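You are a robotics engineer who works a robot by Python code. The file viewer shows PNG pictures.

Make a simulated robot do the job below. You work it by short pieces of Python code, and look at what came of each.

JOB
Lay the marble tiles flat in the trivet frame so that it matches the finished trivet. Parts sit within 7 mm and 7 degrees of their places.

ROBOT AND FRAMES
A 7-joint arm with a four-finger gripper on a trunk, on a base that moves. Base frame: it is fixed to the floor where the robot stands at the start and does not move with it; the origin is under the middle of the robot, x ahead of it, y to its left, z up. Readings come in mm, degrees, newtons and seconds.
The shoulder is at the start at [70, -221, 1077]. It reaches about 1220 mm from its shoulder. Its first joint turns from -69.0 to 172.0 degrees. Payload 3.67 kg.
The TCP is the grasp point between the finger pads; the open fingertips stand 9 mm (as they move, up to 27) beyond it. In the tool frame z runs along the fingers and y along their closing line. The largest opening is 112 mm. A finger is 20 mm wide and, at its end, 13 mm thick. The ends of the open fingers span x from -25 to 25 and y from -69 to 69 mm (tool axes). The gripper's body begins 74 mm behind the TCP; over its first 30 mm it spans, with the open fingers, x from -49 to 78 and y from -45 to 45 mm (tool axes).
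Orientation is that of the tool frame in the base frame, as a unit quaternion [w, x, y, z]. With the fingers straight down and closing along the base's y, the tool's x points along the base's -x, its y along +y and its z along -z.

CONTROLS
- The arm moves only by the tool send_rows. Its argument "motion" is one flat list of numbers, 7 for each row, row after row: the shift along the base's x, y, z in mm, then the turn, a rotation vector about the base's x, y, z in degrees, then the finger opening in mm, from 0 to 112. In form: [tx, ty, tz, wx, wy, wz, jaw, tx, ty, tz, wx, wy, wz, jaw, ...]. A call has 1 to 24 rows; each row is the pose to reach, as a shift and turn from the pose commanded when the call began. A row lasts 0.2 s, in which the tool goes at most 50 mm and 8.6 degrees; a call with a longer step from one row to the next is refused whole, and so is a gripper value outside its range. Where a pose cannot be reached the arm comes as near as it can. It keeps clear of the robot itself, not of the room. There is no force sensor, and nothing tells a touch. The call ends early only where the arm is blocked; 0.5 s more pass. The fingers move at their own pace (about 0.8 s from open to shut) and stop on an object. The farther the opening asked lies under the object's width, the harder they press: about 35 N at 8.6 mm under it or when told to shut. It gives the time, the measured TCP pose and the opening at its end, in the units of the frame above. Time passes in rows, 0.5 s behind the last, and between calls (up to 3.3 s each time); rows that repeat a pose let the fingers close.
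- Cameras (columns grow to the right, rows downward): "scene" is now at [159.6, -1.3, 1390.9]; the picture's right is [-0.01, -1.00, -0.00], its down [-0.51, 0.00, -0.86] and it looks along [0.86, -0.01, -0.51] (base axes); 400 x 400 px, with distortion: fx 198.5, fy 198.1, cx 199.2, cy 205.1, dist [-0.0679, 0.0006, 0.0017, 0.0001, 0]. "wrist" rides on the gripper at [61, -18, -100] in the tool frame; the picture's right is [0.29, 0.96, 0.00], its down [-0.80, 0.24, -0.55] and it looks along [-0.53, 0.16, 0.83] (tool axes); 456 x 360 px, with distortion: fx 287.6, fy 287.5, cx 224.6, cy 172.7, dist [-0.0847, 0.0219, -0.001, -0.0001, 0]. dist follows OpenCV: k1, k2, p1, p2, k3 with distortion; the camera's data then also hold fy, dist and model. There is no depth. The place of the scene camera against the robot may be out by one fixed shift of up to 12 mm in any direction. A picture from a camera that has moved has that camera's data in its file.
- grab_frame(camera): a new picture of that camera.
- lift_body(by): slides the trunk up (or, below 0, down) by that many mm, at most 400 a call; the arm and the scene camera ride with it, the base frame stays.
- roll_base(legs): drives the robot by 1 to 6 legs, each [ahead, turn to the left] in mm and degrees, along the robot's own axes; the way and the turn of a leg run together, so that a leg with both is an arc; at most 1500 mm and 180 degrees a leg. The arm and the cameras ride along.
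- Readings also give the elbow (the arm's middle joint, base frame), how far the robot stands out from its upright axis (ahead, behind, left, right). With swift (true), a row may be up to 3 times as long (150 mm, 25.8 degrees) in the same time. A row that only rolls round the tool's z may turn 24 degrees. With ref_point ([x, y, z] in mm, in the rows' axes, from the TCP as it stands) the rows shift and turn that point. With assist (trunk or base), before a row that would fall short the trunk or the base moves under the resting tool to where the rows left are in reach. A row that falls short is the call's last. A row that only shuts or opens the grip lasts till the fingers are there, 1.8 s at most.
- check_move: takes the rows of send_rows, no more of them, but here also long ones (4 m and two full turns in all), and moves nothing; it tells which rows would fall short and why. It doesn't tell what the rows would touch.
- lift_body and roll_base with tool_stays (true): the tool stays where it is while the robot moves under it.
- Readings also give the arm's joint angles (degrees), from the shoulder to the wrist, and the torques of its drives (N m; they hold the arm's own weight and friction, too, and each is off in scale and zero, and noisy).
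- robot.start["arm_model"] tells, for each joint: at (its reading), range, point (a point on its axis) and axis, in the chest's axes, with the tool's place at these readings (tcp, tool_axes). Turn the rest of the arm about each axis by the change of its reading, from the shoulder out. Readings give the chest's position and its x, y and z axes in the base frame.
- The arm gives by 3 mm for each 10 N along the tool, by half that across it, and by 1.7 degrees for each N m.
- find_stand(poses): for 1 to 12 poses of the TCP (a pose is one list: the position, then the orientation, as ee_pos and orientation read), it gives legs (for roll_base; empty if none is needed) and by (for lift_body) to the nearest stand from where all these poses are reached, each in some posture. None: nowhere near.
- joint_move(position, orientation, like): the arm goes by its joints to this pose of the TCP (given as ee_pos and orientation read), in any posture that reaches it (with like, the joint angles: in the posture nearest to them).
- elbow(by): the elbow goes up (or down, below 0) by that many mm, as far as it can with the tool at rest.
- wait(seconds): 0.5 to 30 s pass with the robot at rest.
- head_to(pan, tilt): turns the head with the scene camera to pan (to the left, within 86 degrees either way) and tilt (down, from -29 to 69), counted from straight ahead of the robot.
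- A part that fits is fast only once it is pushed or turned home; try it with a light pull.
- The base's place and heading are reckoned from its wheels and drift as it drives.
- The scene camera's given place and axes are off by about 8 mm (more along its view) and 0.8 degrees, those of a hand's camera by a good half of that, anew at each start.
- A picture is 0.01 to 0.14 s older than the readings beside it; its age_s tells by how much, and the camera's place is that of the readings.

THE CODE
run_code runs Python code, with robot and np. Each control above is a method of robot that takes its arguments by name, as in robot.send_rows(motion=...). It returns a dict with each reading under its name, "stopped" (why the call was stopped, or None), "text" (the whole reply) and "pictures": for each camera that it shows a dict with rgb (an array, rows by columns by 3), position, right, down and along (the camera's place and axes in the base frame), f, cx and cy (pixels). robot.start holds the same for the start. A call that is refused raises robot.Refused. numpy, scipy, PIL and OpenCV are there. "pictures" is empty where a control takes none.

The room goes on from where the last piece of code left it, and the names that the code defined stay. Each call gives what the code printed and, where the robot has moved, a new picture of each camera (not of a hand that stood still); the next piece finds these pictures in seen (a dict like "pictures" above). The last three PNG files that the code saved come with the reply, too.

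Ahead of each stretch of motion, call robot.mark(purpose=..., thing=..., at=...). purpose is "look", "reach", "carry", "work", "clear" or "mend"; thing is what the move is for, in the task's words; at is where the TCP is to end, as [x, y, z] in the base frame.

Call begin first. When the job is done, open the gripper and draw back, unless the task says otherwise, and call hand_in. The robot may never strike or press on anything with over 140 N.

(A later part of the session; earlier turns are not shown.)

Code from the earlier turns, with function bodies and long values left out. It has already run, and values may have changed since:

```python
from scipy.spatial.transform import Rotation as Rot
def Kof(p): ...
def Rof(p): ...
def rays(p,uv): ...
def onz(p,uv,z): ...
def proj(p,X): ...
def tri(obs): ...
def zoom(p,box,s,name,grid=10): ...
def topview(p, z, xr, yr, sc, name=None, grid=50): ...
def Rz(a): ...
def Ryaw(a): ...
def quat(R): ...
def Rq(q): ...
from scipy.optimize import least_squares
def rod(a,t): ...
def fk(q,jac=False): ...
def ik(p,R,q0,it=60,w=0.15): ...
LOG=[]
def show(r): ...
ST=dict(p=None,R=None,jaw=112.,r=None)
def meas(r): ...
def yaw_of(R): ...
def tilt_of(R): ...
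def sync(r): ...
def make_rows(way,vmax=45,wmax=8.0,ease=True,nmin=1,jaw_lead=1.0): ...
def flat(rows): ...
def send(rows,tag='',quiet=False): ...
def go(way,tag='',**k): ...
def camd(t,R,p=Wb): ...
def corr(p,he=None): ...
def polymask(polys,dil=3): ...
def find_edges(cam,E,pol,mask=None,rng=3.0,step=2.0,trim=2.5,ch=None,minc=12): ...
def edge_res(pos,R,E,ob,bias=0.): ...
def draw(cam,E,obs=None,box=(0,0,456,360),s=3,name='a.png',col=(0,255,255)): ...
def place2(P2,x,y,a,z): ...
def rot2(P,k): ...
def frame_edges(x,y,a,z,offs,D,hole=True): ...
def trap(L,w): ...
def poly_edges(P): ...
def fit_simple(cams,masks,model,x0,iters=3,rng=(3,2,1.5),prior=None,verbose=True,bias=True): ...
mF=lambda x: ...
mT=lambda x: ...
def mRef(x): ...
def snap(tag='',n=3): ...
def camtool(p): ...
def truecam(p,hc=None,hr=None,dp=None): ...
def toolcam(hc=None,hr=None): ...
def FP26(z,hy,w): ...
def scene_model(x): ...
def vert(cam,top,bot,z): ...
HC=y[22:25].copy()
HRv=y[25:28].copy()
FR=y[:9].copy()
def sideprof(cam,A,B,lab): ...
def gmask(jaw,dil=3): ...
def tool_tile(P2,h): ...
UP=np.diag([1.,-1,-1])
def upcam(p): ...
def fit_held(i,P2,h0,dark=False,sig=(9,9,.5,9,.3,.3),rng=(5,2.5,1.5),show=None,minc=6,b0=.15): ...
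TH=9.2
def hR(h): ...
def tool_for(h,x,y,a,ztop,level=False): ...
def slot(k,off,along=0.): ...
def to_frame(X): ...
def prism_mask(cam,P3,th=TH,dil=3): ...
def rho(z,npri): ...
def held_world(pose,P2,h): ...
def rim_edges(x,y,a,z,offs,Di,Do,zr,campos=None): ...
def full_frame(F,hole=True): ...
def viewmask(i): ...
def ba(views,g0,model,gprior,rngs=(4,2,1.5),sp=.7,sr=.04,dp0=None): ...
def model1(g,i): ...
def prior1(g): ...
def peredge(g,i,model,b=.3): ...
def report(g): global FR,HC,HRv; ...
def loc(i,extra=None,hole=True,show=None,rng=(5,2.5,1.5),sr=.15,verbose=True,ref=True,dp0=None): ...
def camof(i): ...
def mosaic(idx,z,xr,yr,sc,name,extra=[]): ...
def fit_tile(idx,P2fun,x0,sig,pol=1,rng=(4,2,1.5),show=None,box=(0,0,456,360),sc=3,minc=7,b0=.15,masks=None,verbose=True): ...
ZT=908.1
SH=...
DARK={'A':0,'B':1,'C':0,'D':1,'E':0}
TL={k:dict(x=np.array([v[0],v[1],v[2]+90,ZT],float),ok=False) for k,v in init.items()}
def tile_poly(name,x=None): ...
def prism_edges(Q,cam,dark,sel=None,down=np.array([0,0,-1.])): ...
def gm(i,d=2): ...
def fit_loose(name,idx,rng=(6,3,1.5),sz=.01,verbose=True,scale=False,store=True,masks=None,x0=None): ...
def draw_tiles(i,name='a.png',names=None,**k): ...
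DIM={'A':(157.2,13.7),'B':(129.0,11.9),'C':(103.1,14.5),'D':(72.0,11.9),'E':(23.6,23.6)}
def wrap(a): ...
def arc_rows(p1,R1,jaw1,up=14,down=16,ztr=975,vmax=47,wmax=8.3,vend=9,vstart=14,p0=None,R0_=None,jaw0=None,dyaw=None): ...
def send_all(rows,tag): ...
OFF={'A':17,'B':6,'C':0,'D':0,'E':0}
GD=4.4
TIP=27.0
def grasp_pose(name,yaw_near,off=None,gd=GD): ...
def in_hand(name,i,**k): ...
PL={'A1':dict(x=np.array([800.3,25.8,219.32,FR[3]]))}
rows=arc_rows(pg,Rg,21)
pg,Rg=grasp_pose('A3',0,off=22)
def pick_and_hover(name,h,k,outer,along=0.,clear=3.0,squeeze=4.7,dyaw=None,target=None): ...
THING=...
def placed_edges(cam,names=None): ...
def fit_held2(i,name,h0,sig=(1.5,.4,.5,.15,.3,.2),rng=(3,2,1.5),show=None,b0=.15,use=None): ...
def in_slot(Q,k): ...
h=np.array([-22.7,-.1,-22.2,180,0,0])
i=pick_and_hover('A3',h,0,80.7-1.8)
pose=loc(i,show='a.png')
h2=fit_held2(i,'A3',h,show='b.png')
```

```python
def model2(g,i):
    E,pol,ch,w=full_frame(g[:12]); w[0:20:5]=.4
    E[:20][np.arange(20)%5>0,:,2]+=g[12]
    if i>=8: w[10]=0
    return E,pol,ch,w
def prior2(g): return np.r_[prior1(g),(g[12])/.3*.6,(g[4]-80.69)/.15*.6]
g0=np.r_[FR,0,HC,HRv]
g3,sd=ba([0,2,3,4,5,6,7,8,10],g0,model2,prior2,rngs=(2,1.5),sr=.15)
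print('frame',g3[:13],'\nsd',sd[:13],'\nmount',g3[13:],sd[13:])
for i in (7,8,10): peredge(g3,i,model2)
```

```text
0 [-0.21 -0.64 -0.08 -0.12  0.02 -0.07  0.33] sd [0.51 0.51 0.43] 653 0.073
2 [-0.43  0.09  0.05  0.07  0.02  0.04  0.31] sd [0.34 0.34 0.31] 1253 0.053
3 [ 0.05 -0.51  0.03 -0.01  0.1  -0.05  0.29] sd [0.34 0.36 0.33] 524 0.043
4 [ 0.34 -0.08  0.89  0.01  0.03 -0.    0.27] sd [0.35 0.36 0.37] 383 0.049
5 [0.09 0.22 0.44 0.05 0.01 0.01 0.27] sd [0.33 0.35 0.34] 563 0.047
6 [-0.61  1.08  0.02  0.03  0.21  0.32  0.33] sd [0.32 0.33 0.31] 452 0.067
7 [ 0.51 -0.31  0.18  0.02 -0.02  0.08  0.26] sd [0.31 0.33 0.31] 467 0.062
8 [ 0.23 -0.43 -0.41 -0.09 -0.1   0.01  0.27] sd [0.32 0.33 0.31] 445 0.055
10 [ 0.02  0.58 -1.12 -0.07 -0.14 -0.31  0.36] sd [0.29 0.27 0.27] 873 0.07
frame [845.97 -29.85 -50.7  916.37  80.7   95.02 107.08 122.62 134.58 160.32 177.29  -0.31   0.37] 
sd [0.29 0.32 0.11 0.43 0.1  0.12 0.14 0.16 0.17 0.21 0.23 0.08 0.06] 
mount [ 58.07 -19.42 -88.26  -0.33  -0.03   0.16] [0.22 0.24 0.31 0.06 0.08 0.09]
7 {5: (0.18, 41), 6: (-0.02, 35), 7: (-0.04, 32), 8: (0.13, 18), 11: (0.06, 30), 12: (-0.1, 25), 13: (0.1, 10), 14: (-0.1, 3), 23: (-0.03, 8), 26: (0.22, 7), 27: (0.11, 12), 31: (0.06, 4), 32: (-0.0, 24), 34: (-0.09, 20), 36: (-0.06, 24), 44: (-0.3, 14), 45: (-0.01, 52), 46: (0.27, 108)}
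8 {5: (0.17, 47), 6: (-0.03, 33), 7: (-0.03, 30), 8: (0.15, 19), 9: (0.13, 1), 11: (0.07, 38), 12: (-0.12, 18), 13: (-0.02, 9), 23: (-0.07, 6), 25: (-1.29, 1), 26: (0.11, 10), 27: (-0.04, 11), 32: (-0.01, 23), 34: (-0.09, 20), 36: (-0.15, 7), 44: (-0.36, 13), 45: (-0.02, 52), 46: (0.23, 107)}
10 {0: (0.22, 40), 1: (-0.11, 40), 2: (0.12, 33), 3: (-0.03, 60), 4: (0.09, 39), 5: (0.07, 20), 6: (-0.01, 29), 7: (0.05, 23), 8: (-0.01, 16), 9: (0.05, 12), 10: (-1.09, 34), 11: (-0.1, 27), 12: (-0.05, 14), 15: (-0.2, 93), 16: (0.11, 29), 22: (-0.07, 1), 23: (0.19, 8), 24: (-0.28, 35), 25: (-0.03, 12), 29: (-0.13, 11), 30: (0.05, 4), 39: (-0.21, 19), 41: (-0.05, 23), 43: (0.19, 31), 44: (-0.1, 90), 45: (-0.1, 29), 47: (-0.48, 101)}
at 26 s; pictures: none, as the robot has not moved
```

```python
FR=g3[:12].copy(); DZS=g3[12]; HC=g3[13:16].copy(); HRv=g3[16:19].copy()
BLOCK={2}     # sides whose hole edge is already covered by a strip
def loc(i,show=None,rng=(5,2.5,1.5),sr=.15,verbose=True,dp0=None,extra=None):
    p=LOG[i]['p']; m=gm(i,3)
    E,pol,ch,w=full_frame(FR); w[0:20:5]=.4; E[:20][np.arange(20)%5>0,:,2]+=DZS
    for k in BLOCK: w[5*k]=0
    if extra is not None and len(extra[0]):
        E=np.r_[E,extra[0]]; pol=np.r_[pol,extra[1]]; ch=ch+[[.25,.5,.25]]*len(extra[0]); w=np.r_[w,np.full(len(extra[0]),.5)]
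    x=np.r_[np.zeros(6) if dp0 is None else dp0,.3]
    for rg in rng:
        ob=find_edges(truecam(p,dp=x[:6]),E,pol,m,rng=rg,ch=ch); ob['w']=ob['w']*w[ob['i']]
        def f(x):
            c=truecam(p,dp=x[:6]); return np.r_[edge_res(c['position'],Rof(c),E,ob,x[6])*ob['w'],x[:3]/.8*.6,x[3:6]/sr*.6,(x[6]-.3)*3]
        o=least_squares(f,x,loss=lambda z:rho(z,7),f_scale=.2); x=o.x
    pt,Rt=camtool(p); pt=pt+x[:3]; Rt=Rot.from_rotvec(np.radians(x[3:6])).as_matrix()@Rt
    LOG[i].update(dp=x[:6],obs=ob,E=E,pol=pol,true=(pt,Rt),bias=x[6])
    sd=np.sqrt(np.diag(np.linalg.inv(o.jac.T@o.jac)))*.5
    if verbose: print(f"  loc[{i}] dp={x} n={len(ob['i'])} med={np.median(np.abs(o.fun)):.3f} sd={sd[[0,1,2,5]]} true-cmd={pt-LOG[i]['cmd'][0]} rot-cmd={np.degrees(Rot.from_matrix(Rt@LOG[i]['cmd'][1].T).as_rotvec())}")
    if show: draw(truecam(p,dp=x[:6]),E,ob['uv'],name=show)
    return pt,Rt
i=10; pose=loc(i); h2=fit_held2(i,'A3',h2); Q=in_slot(held_world(pose,SH['A'],h2),0); print(Q)
def corrected(Q,k,outer,along,top,name):
    """command that moves the held strip from Q to the wanted place, turning it about its own centre"""
    ang=np.degrees(np.arctan2(Q[1,0]-Q[0,0],Q[1,1]-Q[0,1])); c=(Q[0]+Q[1])/2
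    Us=Rz(FR[2]+90*k); cw=Us@c+[FR[0],FR[1],FR[3]]
    d=Us@(np.array([outer,along,top])-np.r_[c[:2],Q[:,2].mean()])
    return cw+Rz(ang)@(ST['p']-cw)+d,Rz(ang)@ST['R']
pa,Ra=corrected(Q,0,78.8,0,9.5,'A3'); pb,Rb=corrected(Q,0,78.8,0,5.4,'A3'); pc,Rc=corrected(Q,0,80.5,0,5.2,'A3')
print(pa-ST['p'],pc-ST['p'],yaw_of(Ra)-yaw_of(ST['R']))
j=ST['jaw']; r=send([(pa,Ra,j),(pb,Rb,j),(pc,Rc,j)],'in A3'); i=snap('in A3'); LOG[i]['held']=(SH['A'],h2)
pose=loc(i); h3=fit_held2(i,'A3',h2,show='a.png'); print(in_slot(held_world(pose,SH['A'],h3),0))
```

```text
loc[10] dp=[ 0.02  0.58 -1.12 -0.07 -0.14 -0.31  0.36] n=873 med=0.071 sd=[0.04 0.04 0.08 0.03] true-cmd=[-1.12  0.24  0.44] rot-cmd=[ 0.12 -0.27 -0.27]
  held [-23.47   0.03 -22.49 180.    -0.07   0.  ] d [-0.01 -0.01 -0.07 -0.04 -0.03  0.  ] n [45 14 86 35] res [0.04, 0.02, 0.01, 0.0]
[[ 78.08 -78.08  12.2 ]
 [ 78.69  79.12  12.79]
 [ 64.94  65.47  12.72]
 [ 64.43 -64.32  12.23]]
[-0.1  -0.73 -2.98] [ 0.97 -2.05 -7.28] 0.22246001644909086
[10] in A3 n=3 t=26.8 stop=None pos=[ 875.  -101.5  945.3] err=[-0.45  0.47  1.8 ] yaw=39.52 rerr=[ 0.04 -0.11 -0.05] jaw=13.9 q=[138.3, 34.7, -34.7, 115.4, 7.8, -12.6, -50.0]
  snap[11] means=[137, 134, 126] camtool=[ 874.23 -101.36  944.6 ] err=[-1.22  0.61  1.1 ] yaw=39.54 rerr=[ 0.02  0.03 -0.02]
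  loc[11] dp=[-0.24  0.5   0.39  0.04 -0.19 -0.01  0.36] n=841 med=0.068 sd=[0.04 0.03 0.08 0.03] true-cmd=[-1.46  1.11  1.49] rot-cmd=[ 0.06 -0.16 -0.04]
  held [-23.46   0.05 -22.46 180.01  -0.07   0.  ] d [ 0.01  0.02  0.03  0.   -0.   -0.  ] n [54 13 86 35] res [-0.02, -0.05, -0.02, 0.0]
[[ 79.84 -78.33   6.1 ]
 [ 79.2   78.87   6.37]
 [ 65.55  65.11   6.33]
 [ 66.09 -64.69   6.11]]
at 27 s; pictures: scene, wrist, a.png
```

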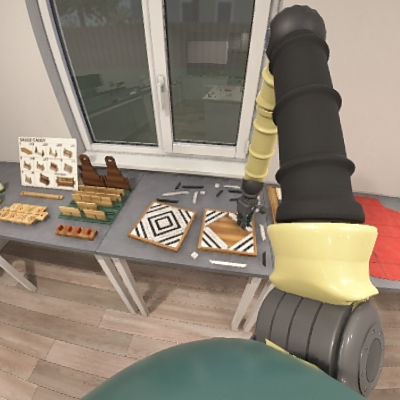

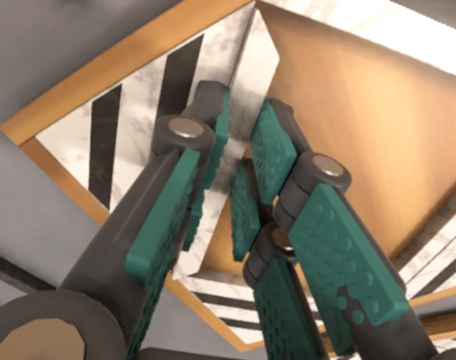

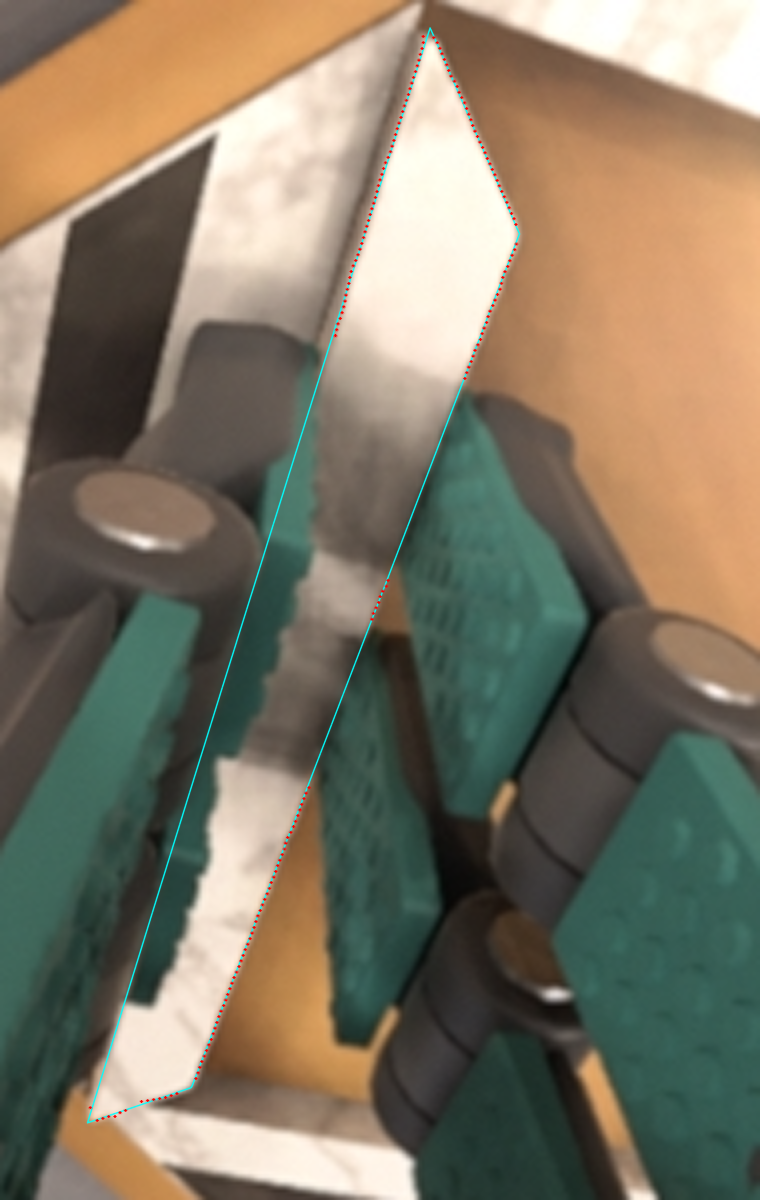

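```python
i=snap('in A3 again'); LOG[i]['held']=(SH['A'],h3)
pose=loc(i); print(in_slot(held_world(pose,SH['A'],h3),0))
print([ (p['age_s'],p['position']) for p in LOG[i]['alts']],[ (p['age_s'],p['position']) for p in LOG[i-1]['alts']])
print([(l['tag'],l['r']['joint torques']) for l in LOG[-6:]])
```

```text
snap[12] means=[125, 133, 134] camtool=[ 874.23 -101.36  944.6 ] err=[-1.22  0.61  1.1 ] yaw=39.54 rerr=[ 0.02  0.03 -0.02]
  loc[12] dp=[-0.24  0.5   0.39  0.05 -0.19 -0.01  0.36] n=841 med=0.068 sd=[0.04 0.03 0.08 0.03] true-cmd=[-1.46  1.11  1.49] rot-cmd=[ 0.06 -0.16 -0.04]
[[ 79.84 -78.33   6.1 ]
 [ 79.2   78.87   6.37]
 [ 65.55  65.11   6.33]
 [ 66.09 -64.69   6.11]]
[(0.092, array([ 838.7, -154.1, 1044.9])), (0.092, array([ 838.7, -154.1, 1044.9])), (0.092, array([ 838.7, -154.1, 1044.9]))] [(0.092, array([ 838.7, -154.1, 1044.9])), (0.092, array([ 838.7, -154.1, 1044.9])), (0.092, array([ 838.7, -154.1, 1044.9]))]
[('in 1', [29.67, -15.86, 0.7, -3.54, -0.03, -0.17, -0.23]), ('open 1', [29.53, -14.55, -0.08, -3.46, 0.05, -0.25, -0.07]), ('at A3', [43.75, -10.96, -5.3, -11.54, -0.11, -0.15, -0.08]), ('over slot A3', [26.54, -23.37, -0.12, -6.37, 0.11, -0.27, 0.04]), ('in A3', [26.29, -23.71, -0.79, -5.91, -0.03, 0.03, -0.12]), ('in A3 again', [26.29, -23.71, -0.79, -5.91, -0.03, 0.03, -0.12])]
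at 27 s; pictures: none, as the robot has not moved
```

```python
Q=in_slot(held_world(pose,SH['A'],h3),0)
pc,Rc=corrected(Q,0,80.55,0,5.6,'A3'); j=ST['jaw']
r=send([(pc,Rc,j)],'snug A3'); i=snap('snug A3'); LOG[i]['held']=(SH['A'],h3)
pose=loc(i); h4=fit_held2(i,'A3',h3); print(in_slot(held_world(pose,SH['A'],h4),0))
robot.mark(purpose="clear",thing=THING['A'],at=[float(v) for v in ST['p']])
r=send([(pc,Rc,21)],'open A3'); i=snap('open A3'); LOG[i]['held']=(SH['A'],h4+[0,0,-5.5,0,0,0]); BLOCK.add(0)
pose=loc(i); LOG[i]['holding']=False
def seat(name,k,outer,idx,along=0,show='a.png',free=True,**kw):
    sx,sy,sa=slot(k,outer-DIM[name[0]][1]/2,along)
    L,w=DIM[name[0]]
    x,Q=fit_tile(idx,trap if name[0]!='E' else (lambda a,b:SH['E']),[sx,sy,sa,FR[3],0,0,L,w],[9,9,9,1 if free else .01,.3 if free else .01,.01,.01,.01],pol=-1 if DARK[name[0]] else 1,show=show,box=(130,0,350,300),sc=4,**kw)
    print(in_slot(Q,k)); PL[name]=dict(x=np.r_[x[:3],FR[3]],k=k,Q=Q); return Q
_=seat('A3',0,80,[i])
```

```text
[12] snug A3 n=1 t=27.2 stop=None pos=[ 875.2 -101.8  945.3] err=[-0.65  1.05  2.43] yaw=39.37 rerr=[ 0.15 -0.07  0.04] jaw=13.9 q=[138.4, 34.8, -34.7, 115.3, 7.8, -12.6, -49.9]
  snap[13] means=[133, 125, 125] camtool=[ 874.35 -101.74  944.61] err=[-1.5   1.11  1.74] yaw=39.47 rerr=[0.05 0.06 0.13]
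  loc[13] dp=[-0.18  0.54  0.34  0.01 -0.19  0.05  0.36] n=838 med=0.075 sd=[0.04 0.03 0.08 0.03] true-cmd=[-1.68  1.65  2.08] rot-cmd=[ 0.06 -0.14  0.19]
  held [-23.46   0.05 -22.47 180.    -0.08   0.  ] d [-0.   -0.   -0.01 -0.   -0.01  0.  ] n [53 14 86 35] res [-0.03, -0.0, -0.01, -0.01]
[[ 80.2  -78.42   6.09]
 [ 79.59  78.78   6.27]
 [ 65.94  65.03   6.24]
 [ 66.45 -64.77   6.09]]
[13] open A3 n=1 t=27.8 stop=None pos=[ 875.  -101.5  945. ] err=[-0.85  1.35  2.13] yaw=39.26 rerr=[ 0.22  0.08 -0.07] jaw=20.1 q=[138.4, 34.8, -34.8, 115.2, 7.9, -12.8, -49.9]
  snap[14] means=[124, 132, 127] camtool=[ 873.56 -103.29  944.2 ] err=[-2.3  -0.44  1.33] yaw=39.25 rerr=[ 0.21 -0.01 -0.08]
  loc[14] dp=[ 0.86  0.39  1.08 -0.04 -0.    0.04  0.33] n=833 med=0.086 sd=[0.04 0.04 0.08 0.03] true-cmd=[-1.44 -0.05  2.41] rot-cmd=[ 0.18 -0.01 -0.04]
  tile [891.96 -85.78  39.16 916.04  -0.5   -0.   157.2   13.7 ] n [array([68, 11, 99, 24])] med 0.123
[[ 79.06 -78.44  -1.02]
 [ 79.44  78.75   0.36]
 [ 65.72  65.09   0.24]
 [ 65.4  -64.71  -0.9 ]]
at 28 s; pictures: scene, wrist, a.png
```

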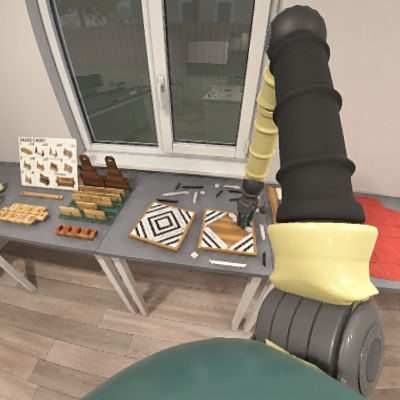

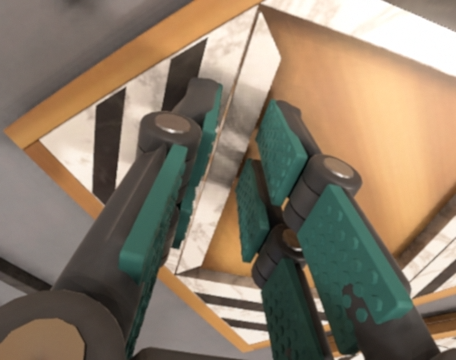

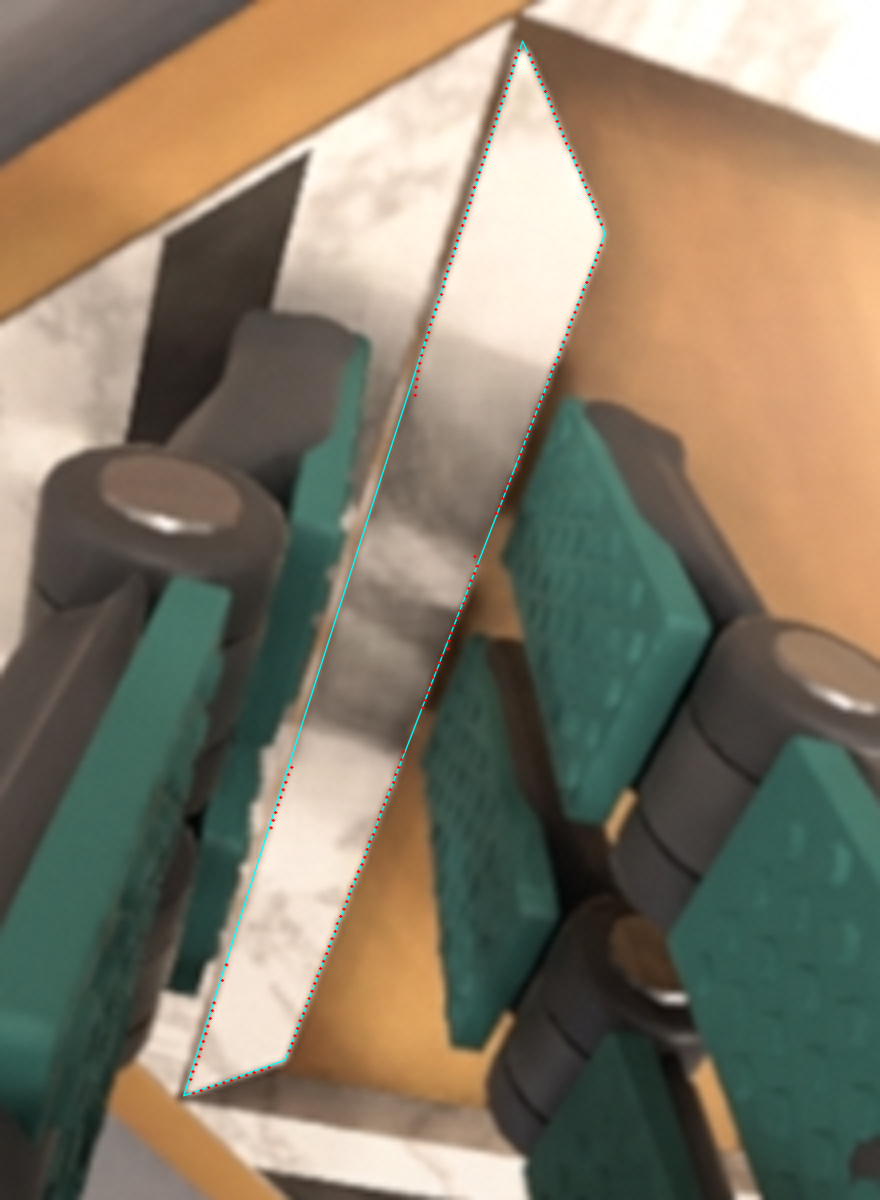

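```python
for k in (6,7,8,10,11,13,14):
    l=LOG[k]; q=np.array(l['r']['joint angles']); 
    print(k,l['tag'],l['r']['joint torques'],l['r']['chest position'],l['r']['trunk travel left (down, up)'])
def force(k0,k1,k):
    q=np.array(LOG[k1]['r']['joint angles']); _,_,_,J=fk(q,True); J=J[:3]*180/np.pi/1000
    dt=np.array(LOG[k1]['r']['joint torques'])-LOG[k0]['r']['joint torques']
    F=np.linalg.lstsq(J.T,dt,rcond=None)[0]; return (Rz(44.5)@F)@Rz(FR[2]+90*k)
for a,b,k in ((6,7,2),(6,8,2),(10,11,0),(10,13,0),(10,14,0)): print(a,b,force(a,b,k))
zoom(LOG[14]['p'],(215,0,295,90),12,'a.png',10)
zoom(LOG[13]['p'],(215,0,295,90),12,'b.png',10)
```

```text
6 over slot 1 [29.74, -15.6, -0.11, -3.84, -0.08, -0.62, -0.1] [99.4, 39.8, 1337.4] [-785.0, 55.0]
7 in 1 [29.67, -15.86, 0.7, -3.54, -0.03, -0.17, -0.23] [99.3, 39.8, 1337.4] [-785.0, 55.0]
8 open 1 [29.53, -14.55, -0.08, -3.46, 0.05, -0.25, -0.07] [98.9, 39.8, 1337.4] [-785.0, 55.0]
10 over slot A3 [26.54, -23.37, -0.12, -6.37, 0.11, -0.27, 0.04] [99.4, 39.6, 1337.3] [-785.0, 55.0]
11 in A3 [26.29, -23.71, -0.79, -5.91, -0.03, 0.03, -0.12] [99.0, 39.9, 1337.3] [-785.0, 55.0]
13 snug A3 [26.01, -24.07, -2.25, -7.11, -0.16, 0.38, -0.13] [99.1, 40.1, 1337.3] [-785.0, 55.0]
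14 open A3 [25.53, -22.74, -1.22, -6.47, -0.02, 0.2, -0.1] [99.0, 39.7, 1337.3] [-785.0, 55.0]
6 7 [ 1.16 -0.53 -0.56]
6 8 [ 0.09  0.19 -1.32]
10 11 [ 0.31 -1.19  1.13]
10 13 [ 3.07 -1.48  1.56]
10 14 [ 1.71 -0.66 -1.71]
at 28 s; pictures: a.png, b.png
```

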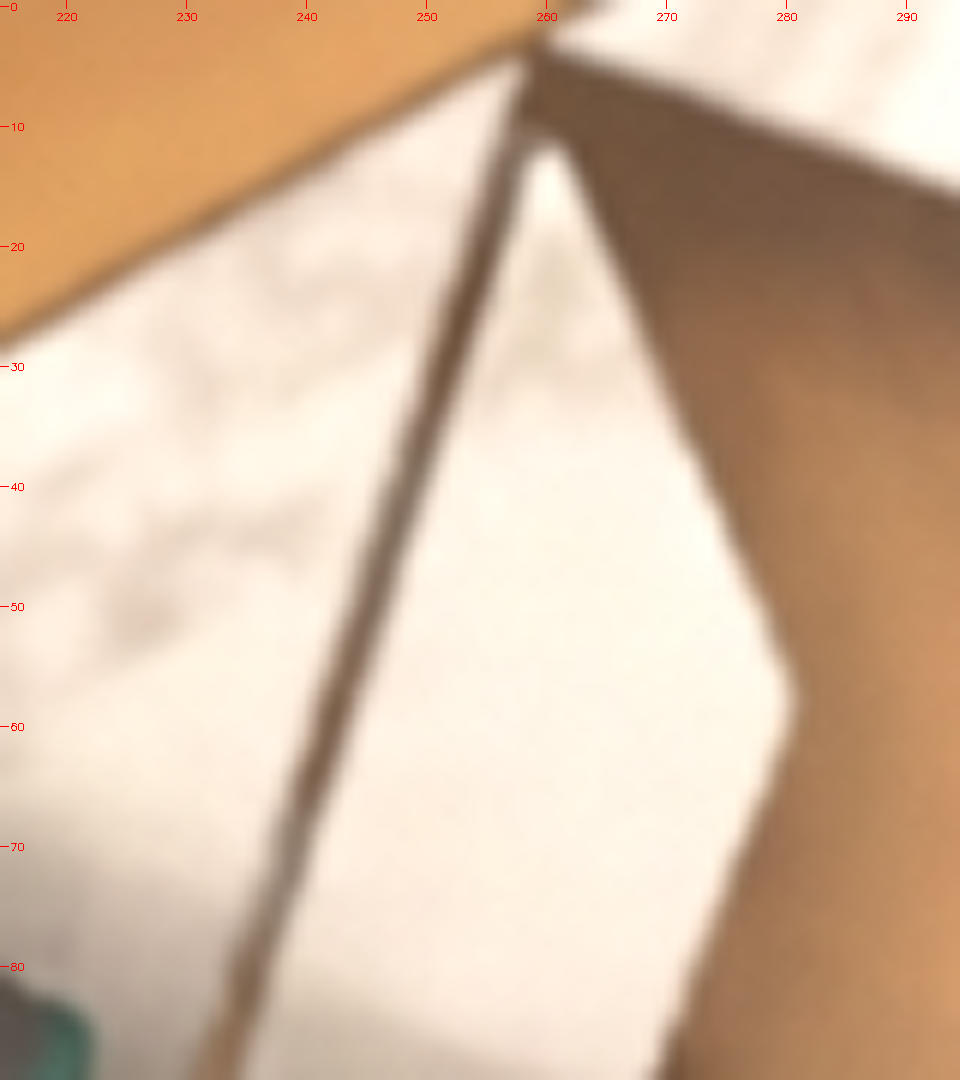

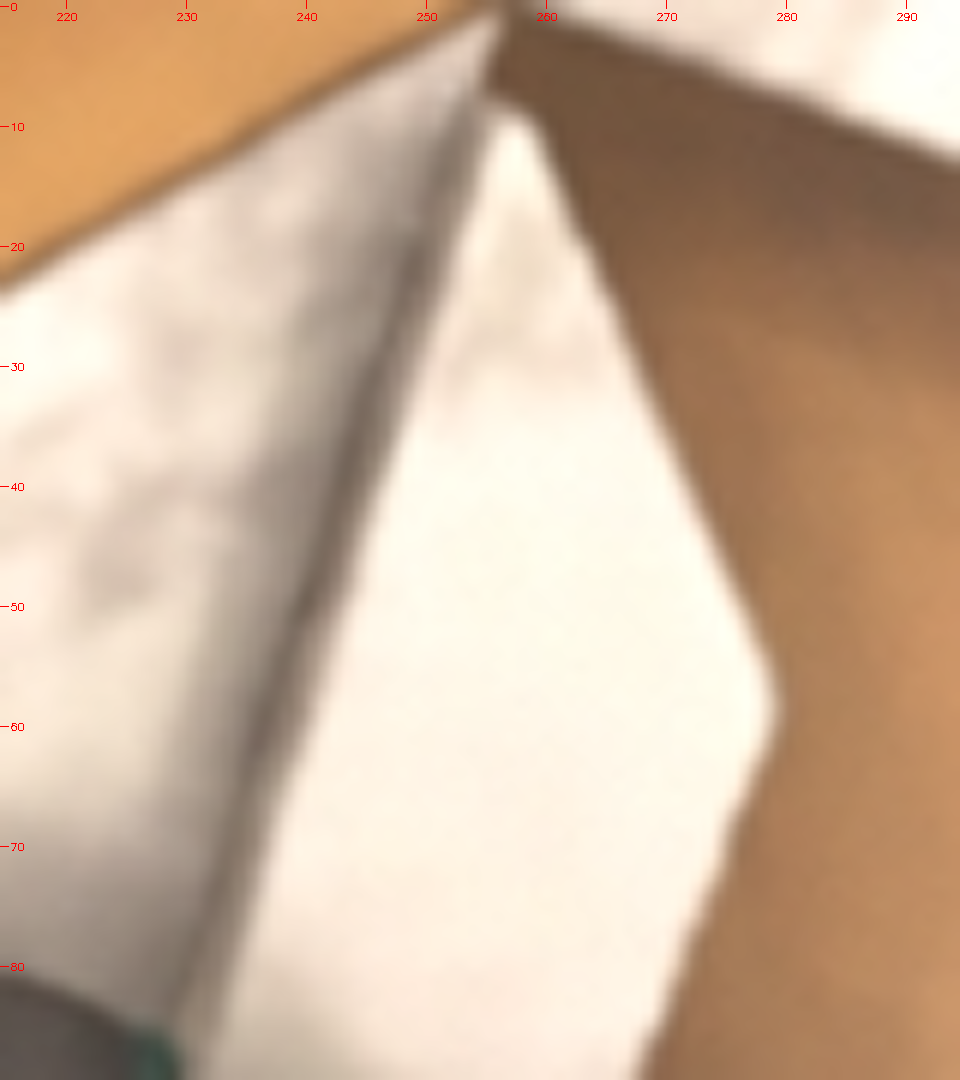

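```python
_=seat('A3',0,80,[14],free=False,show=None)
PL['A1']['k']=2; PL['A1']['Q']=place2(SH['A'],*PL['A1']['x'])
LOG[8]['holding']=False; loc(8); _=seat('A1',2,79,[8],along=.3,free=False,show=None)
for n_ in ('A3',): TL[n_]['gone']=True
for nme in ['C1','A2','D2','D1','B2','C2']: fit_loose(nme,[0,2,3,5,9] if nme!='C2' else [9])
ZREL=FR[3]+28.5+.8; GD=4.2
pg,Rg=grasp_pose('A2',-76,off=20)
rows=arc_rows(pg,Rg,21,down=22,vend=6); print(len(rows),robot.check_move(motion=flat(rows))['text'])
robot.mark(purpose="reach",thing=THING['A'],at=list(pg))
r=send(rows,'at A2'); i=snap('at A2')
h=in_hand('A2',i)
```

```text
tile [891.96 -85.85  39.24 916.37  -0.    -0.   157.2   13.69] n [array([ 67,  11, 100,  24])] med 0.167
[[ 79.23 -78.49  -0.  ]
 [ 79.39  78.71   0.  ]
 [ 65.68  65.03   0.  ]
 [ 65.55 -64.78  -0.  ]]
  loc[8] dp=[ 0.23 -0.44 -0.41 -0.08 -0.1   0.01  0.27] n=574 med=0.037 sd=[0.09 0.11 0.17 0.05] true-cmd=[-1.37 -0.48  1.97] rot-cmd=[ 0.05 -0.08 -0.  ]
  tile [799.89  25.82 219.31 916.37   0.    -0.   157.2   13.7 ] n [array([133,  20,  28,  10])] med 0.125
[[ 79.13 -78.2    0.  ]
 [ 79.11  79.     0.  ]
 [ 65.41  65.29   0.  ]
 [ 65.43 -64.5    0.  ]]
  C1 [1082.58  140.46   -3.86  908.1    -0.      0.01] n [61, 84, 27, 1, 200] med 0.48 sd [0.07 0.04 0.08 0.01]
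  A2 [1109.57  254.11  284.65  908.1    -0.      0.  ] n [110, 90, 0, 0, 69] med 0.22 sd [0.11 0.16 0.11 0.01]
  D2 [1128.46    2.35  -31.33  908.09    0.     -0.  ] n [0, 0, 195, 165, 121] med 0.22 sd [0.14 0.1  0.17 0.01]
  D1 [1186.88  248.5   158.23  908.1     0.      0.  ] n [34, 32, 0, 0, 56] med 0.54 sd [1.04 0.49 1.04 0.01]
  B2 [1177.39  159.11   93.33  908.1    -0.      0.  ] n [45, 71, 74, 18, 31] med 0.12 sd [0.11 0.4  0.18 0.01]
  C2 [1195.86  -67.96  268.01  908.1    -0.      0.  ] n [52] med 0.12 sd [0.48 9.99 0.64 0.01]
17 every row is in reach
[14] at A2 n=17 t=31.7 stop=None pos=[1103.9  274.1  931.8] err=[-0.61  0.64  1.1 ] yaw=-75.46 rerr=[-0.16 -0.02 -0.1 ] jaw=21.1 q=[100.7, 1.2, -42.4, 63.3, 53.2, -55.4, 72.3]
  snap[15] means=[107, 122, 118] camtool=[1101.67  273.67  930.44] err=[-2.84  0.22 -0.26] yaw=-75.51 rerr=[-0.15  0.01 -0.16]
  A2 [1108.63  252.17  283.48  908.33    0.     -0.  ] n [277] med 0.11 sd [0.06 0.06 0.03 0.14]
  in hand [-22.51  -1.38 -22.16 178.99   0.     0.  ]
at 32 s; pictures: scene, wrist, a.png
```

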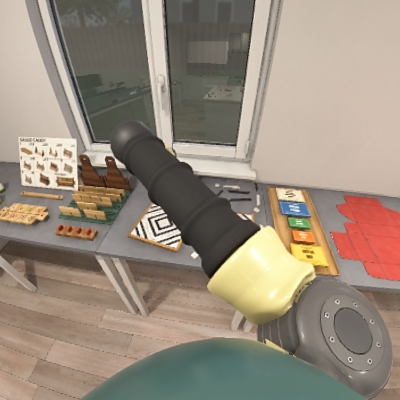

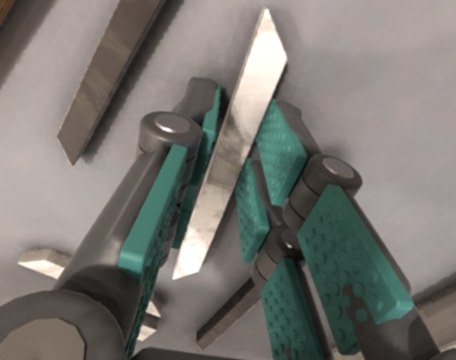

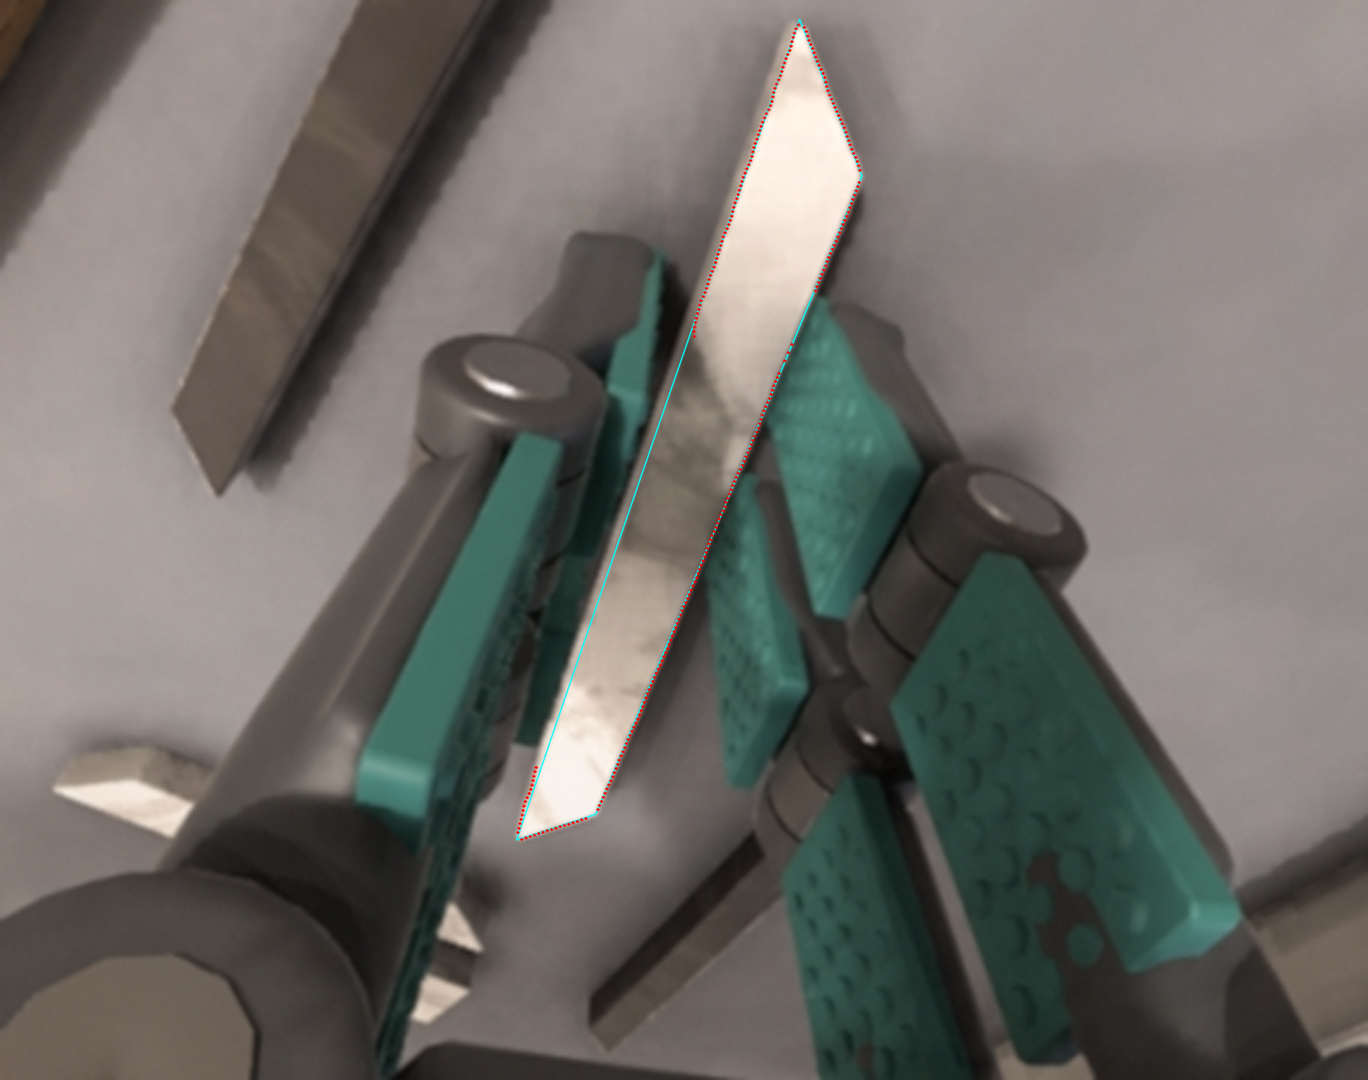

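```python
from scipy.optimize import minimize
def sep(P,Q):
    """signed gap between two convex counter-clockwise polygons (separating axis)"""
    best=-1e9
    for A,B in ((P,Q),(Q,P)):
        d=np.roll(A,-1,0)-A; n=np.c_[d[:,1],-d[:,0]]; n/=np.linalg.norm(n,axis=1)[:,None]
        best=max(best,(((B[None]-A[:,None])*n[:,None]).sum(2)).min(1).max())
    return best
def gaps(Qw):
    P=to_frame(Qw)[:,:2]; out={}
    for k in range(4):
        g_=FR[4]-rot2(P,-k)[:,0].max()
        if g_<8: out['wall%d'%k]=g_
    for n_,t in PL.items():
        g_=sep(P,to_frame(t['Q'])[:,:2])
        if g_<8: out[n_]=g_
    return out
def gstr(Qw): return {k:round(float(v),2) for k,v in gaps(Qw).items()}
def best_place(name,k,o0,a0=0.,cap=1.3,wa=.02):
    w=DIM[name[0]][1]
    def Qof(v):
        sx,sy,sa=slot(k,v[0]-w/2,v[1]); return place2(SH[name[0]],sx,sy,sa+v[2],FR[3])
    def c(v):
        g_=np.array(list(gaps(Qof(v)).values())+[cap+1])
        return np.log(np.exp(-6*g_).sum()+np.exp(-6*cap))/6+.02*(v[0]-o0)**2+wa*(v[1]-a0)**2+.1*v[2]**2
    o=minimize(c,[o0,a0,0],method='Nelder-Mead',options=dict(initial_simplex=np.array([o0,a0,0])+np.r_[np.zeros((1,3)),np.diag([.7,.7,.2])]))
    sx,sy,sa=slot(k,o.x[0]-w/2,o.x[1]); print('  best',name,o.x,gstr(Qof(o.x))); return (sx,sy,sa+o.x[2])
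tg=best_place('A2',3,79.8)
h=np.array([-22.5,0,-22.8,180,0,0])
i=pick_and_hover('A2',h,3,0,target=tg,clear=2.6); TL['A2']['gone']=True
pose=loc(i,show='a.png'); h2=fit_held2(i,'A2',h,show='b.png'); Qw=held_world(pose,SH['A'],h2); print(in_slot(Qw,3),gstr(Qw))
```

```text
best A2 [79.69  0.31 -0.  ] {'wall0': 1.79, 'wall2': 2.41, 'wall3': 1.01, 'A1': 1.06, 'A3': 1.07}
[15] over slot A2 n=15 t=35.5 stop=None pos=[774.3 -59.  952.6] err=[-1.25 -0.18  1.63] yaw=-50.57 rerr=[-0.1  -0.21  0.13] jaw=13.9 q=[138.4, 28.6, -32.6, 128.9, 55.8, -3.7, -2.7]
  snap[16] means=[122, 131, 131] camtool=[772.51 -59.59 951.65] err=[-3.04 -0.77  0.68] yaw=-50.55 rerr=[-0.19 -0.14  0.15]
  loc[16] dp=[ 1.7   1.    0.1  -0.04 -0.02  0.01  0.35] n=830 med=0.062 sd=[0.04 0.04 0.08 0.03] true-cmd=[-1.34  0.23  0.78] rot-cmd=[-0.23 -0.16  0.16]
  held [-22.63  -0.   -22.77 180.01   0.02  -0.  ] d [-0.13 -0.    0.03  0.01  0.02 -0.  ] n [ 6 16 86 35] res [-0.21, -0.02, -0.01, 0.02]
[[ 80.75 -79.05  12.32]
 [ 80.29  78.15  13.13]
 [ 66.63  64.41  13.06]
 [ 67.01 -65.39  12.38]] {'wall0': 2.55, 'wall2': 1.65, 'wall3': -0.05, 'A1': 1.22, 'A3': 2.04}
at 35 s; pictures: scene, wrist, a.png, b.png
```

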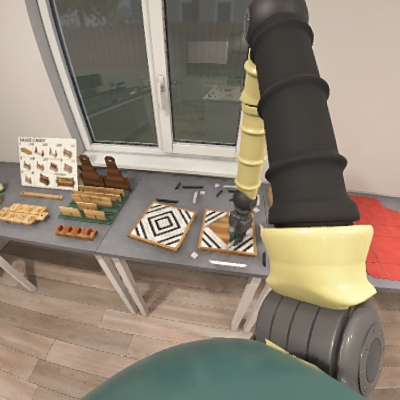

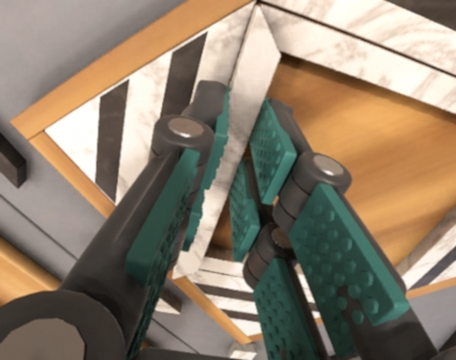

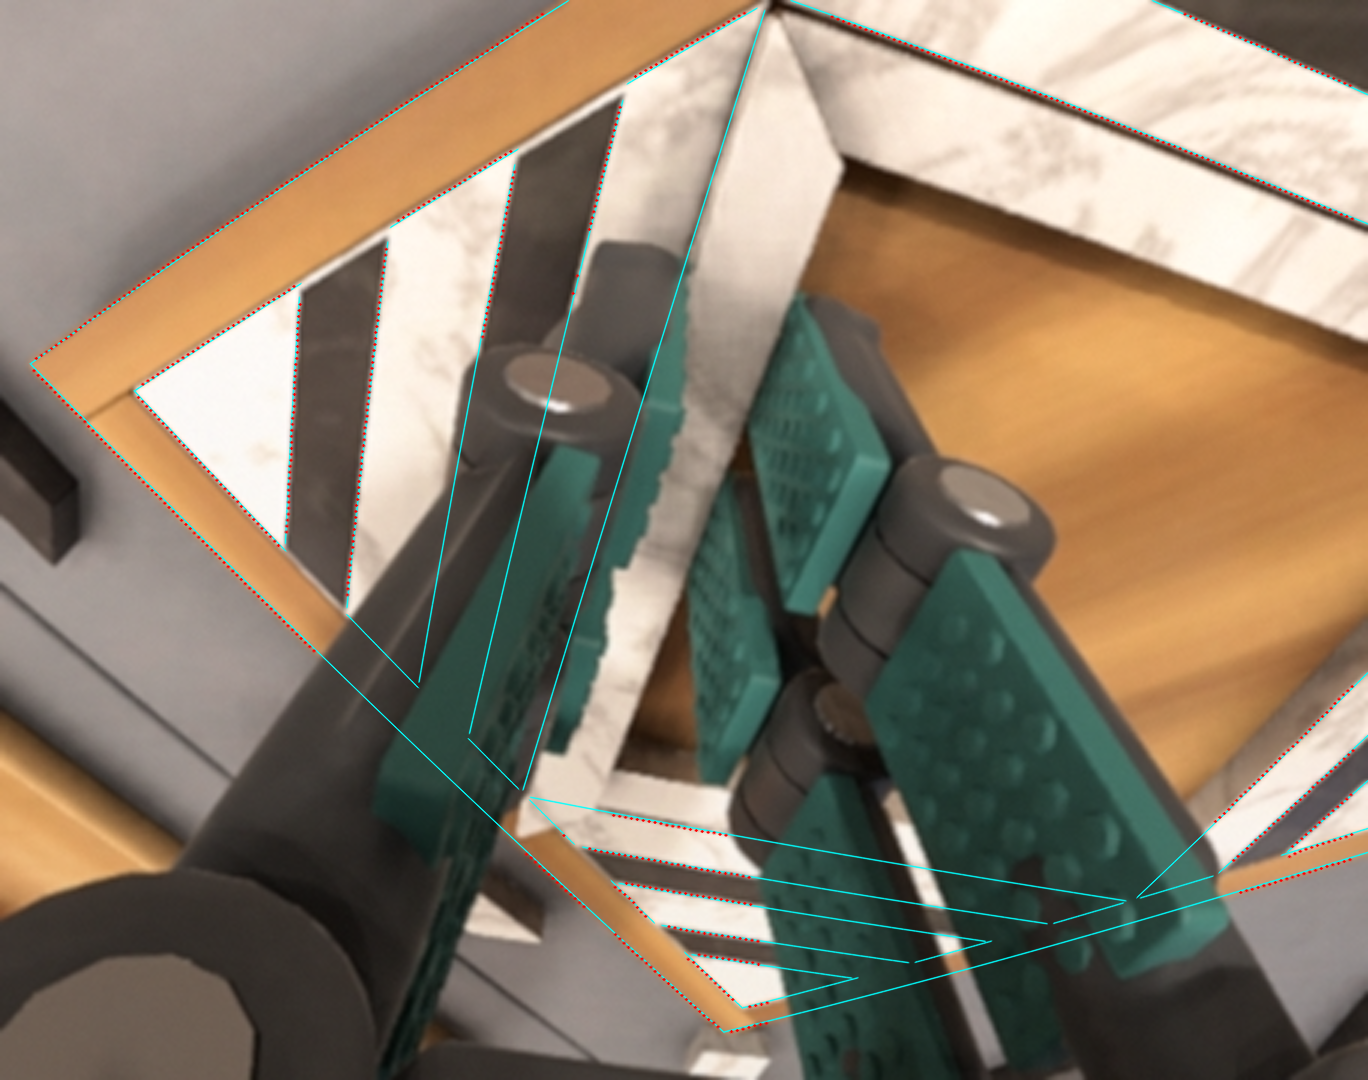

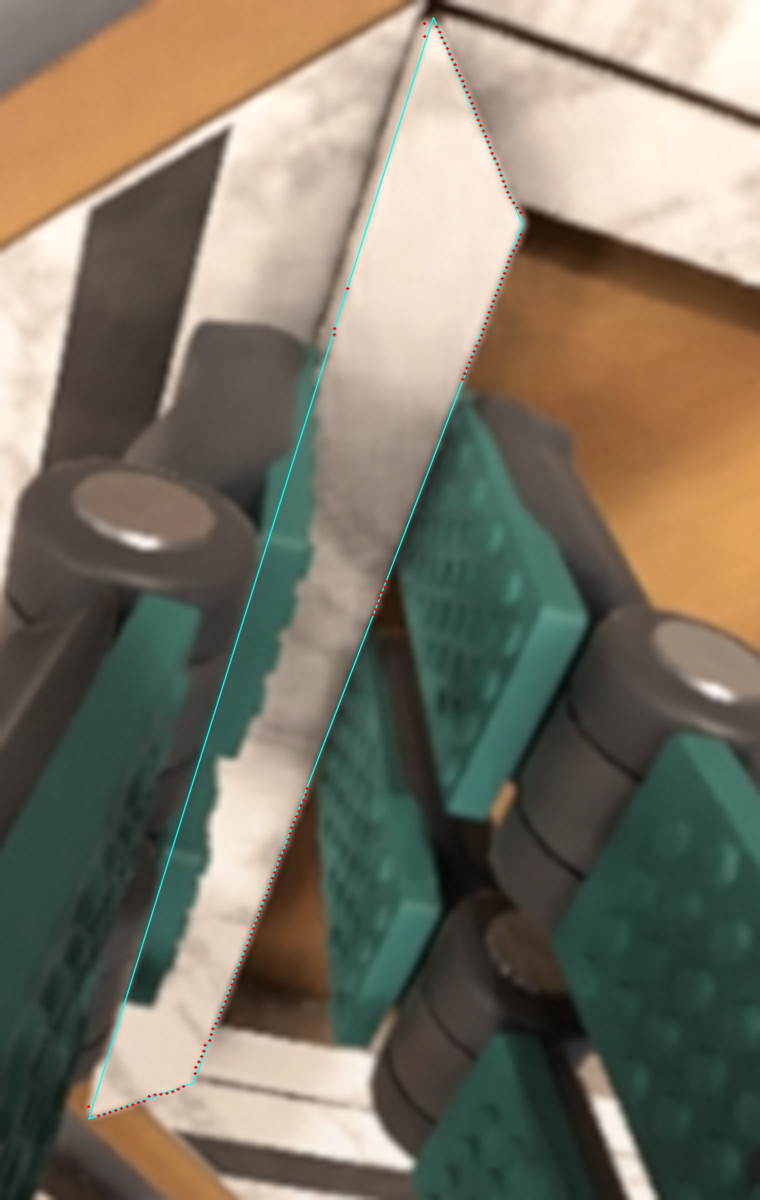

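```python
BIAS=np.array([-1.2,.25,.5])
def insert(name,i,h,tg,zrel=None,tag=None,shift=(0,0)):
    pt,Rt=LOG[i]['true']; zrel=ZREL if zrel is None else zrel
    RU=Rt@UP; c=pt+RU@h[:3]; RW=RU@hR(h); a_now=np.degrees(np.arctan2(RW[1,0],RW[0,0]))
    da=wrap(tg[2]-a_now)
    if name[0]=='E': da=(da+45)%90-45
    d=np.r_[tg[0]-c[0]+shift[0],tg[1]-c[1]+shift[1],0]
    p=c+Rz(da)@(ST['p']-c)+d; R=Rz(da)@ST['R']; dz=zrel-pt[2]; j=ST['jaw']
    bottom=c[2]-TH-FR[3]
    print('  insert d',d[:2],'da',round(da,2),'dz',round(dz,2),'bottom',round(bottom,2))
    z1=-max(0,min(bottom-2.0,2))
    r=send([(p+[0,0,z1],R,j),(p+[0,0,(z1+dz)/2],R,j),(p+[0,0,dz],R,j)],tag or 'in '+name); i2=snap('in '+name); LOG[i2]['held']=(SH[name[0]],h); LOG[i2]['name']=name
    return i2
def check_held(name,i,h,k,show=None,**kw):
    pose=loc(i); h2=fit_held2(i,name,h,show=show,**kw); LOG[i]['held']=(SH[name[0]],h2); Qw=held_world(pose,SH[name[0]],h2)
    print(in_slot(Qw,k).round(2).tolist(),gstr(Qw),'tcp z',round(pose[0][2],2)); return h2,Qw
i2=insert('A2',i,h2,tg)
h3,Qw=check_held('A2',i2,h2,3,show='a.png')
```

```text
insert d [ 1.14 -0.08] da -0.17 dz -6.08 bottom 3.52
[16] in A2 n=3 t=36.4 stop=None pos=[777.2 -57.8 946. ] err=[0.46 1.06 1.12] yaw=-51.18 rerr=[ 0.    0.   -0.32] jaw=13.9 q=[137.7, 29.1, -32.1, 128.3, 56.0, -3.5, -2.4]
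  snap[17] means=[142, 132, 130] camtool=[775.71 -57.33 946.4 ] err=[-1.03  1.53  1.51] yaw=-51.03 rerr=[-0.18 -0.09 -0.17]
  loc[17] dp=[ 0.6  -0.33 -0.2  -0.04 -0.01 -0.01  0.35] n=892 med=0.067 sd=[0.03 0.04 0.07 0.02] true-cmd=[-0.42  1.2   1.31] rot-cmd=[-0.22 -0.1  -0.18]
  held [-22.61   0.03 -22.67 180.06  -0.05  -0.01] d [ 0.02  0.03  0.1   0.05 -0.06 -0.01] n [41 12 85 34] res [-0.21, 0.03, -0.03, 0.01]
[[78.16, -78.53, 7.0], [78.93, 78.66, 7.52], [65.17, 65.03, 7.47], [64.53, -64.77, 7.03]] {'wall0': 2.03, 'wall2': 2.16, 'wall3': 1.76, 'A1': -0.19, 'A3': 0.64} tcp z 946.19
at 36 s; pictures: scene, wrist, a.png
```

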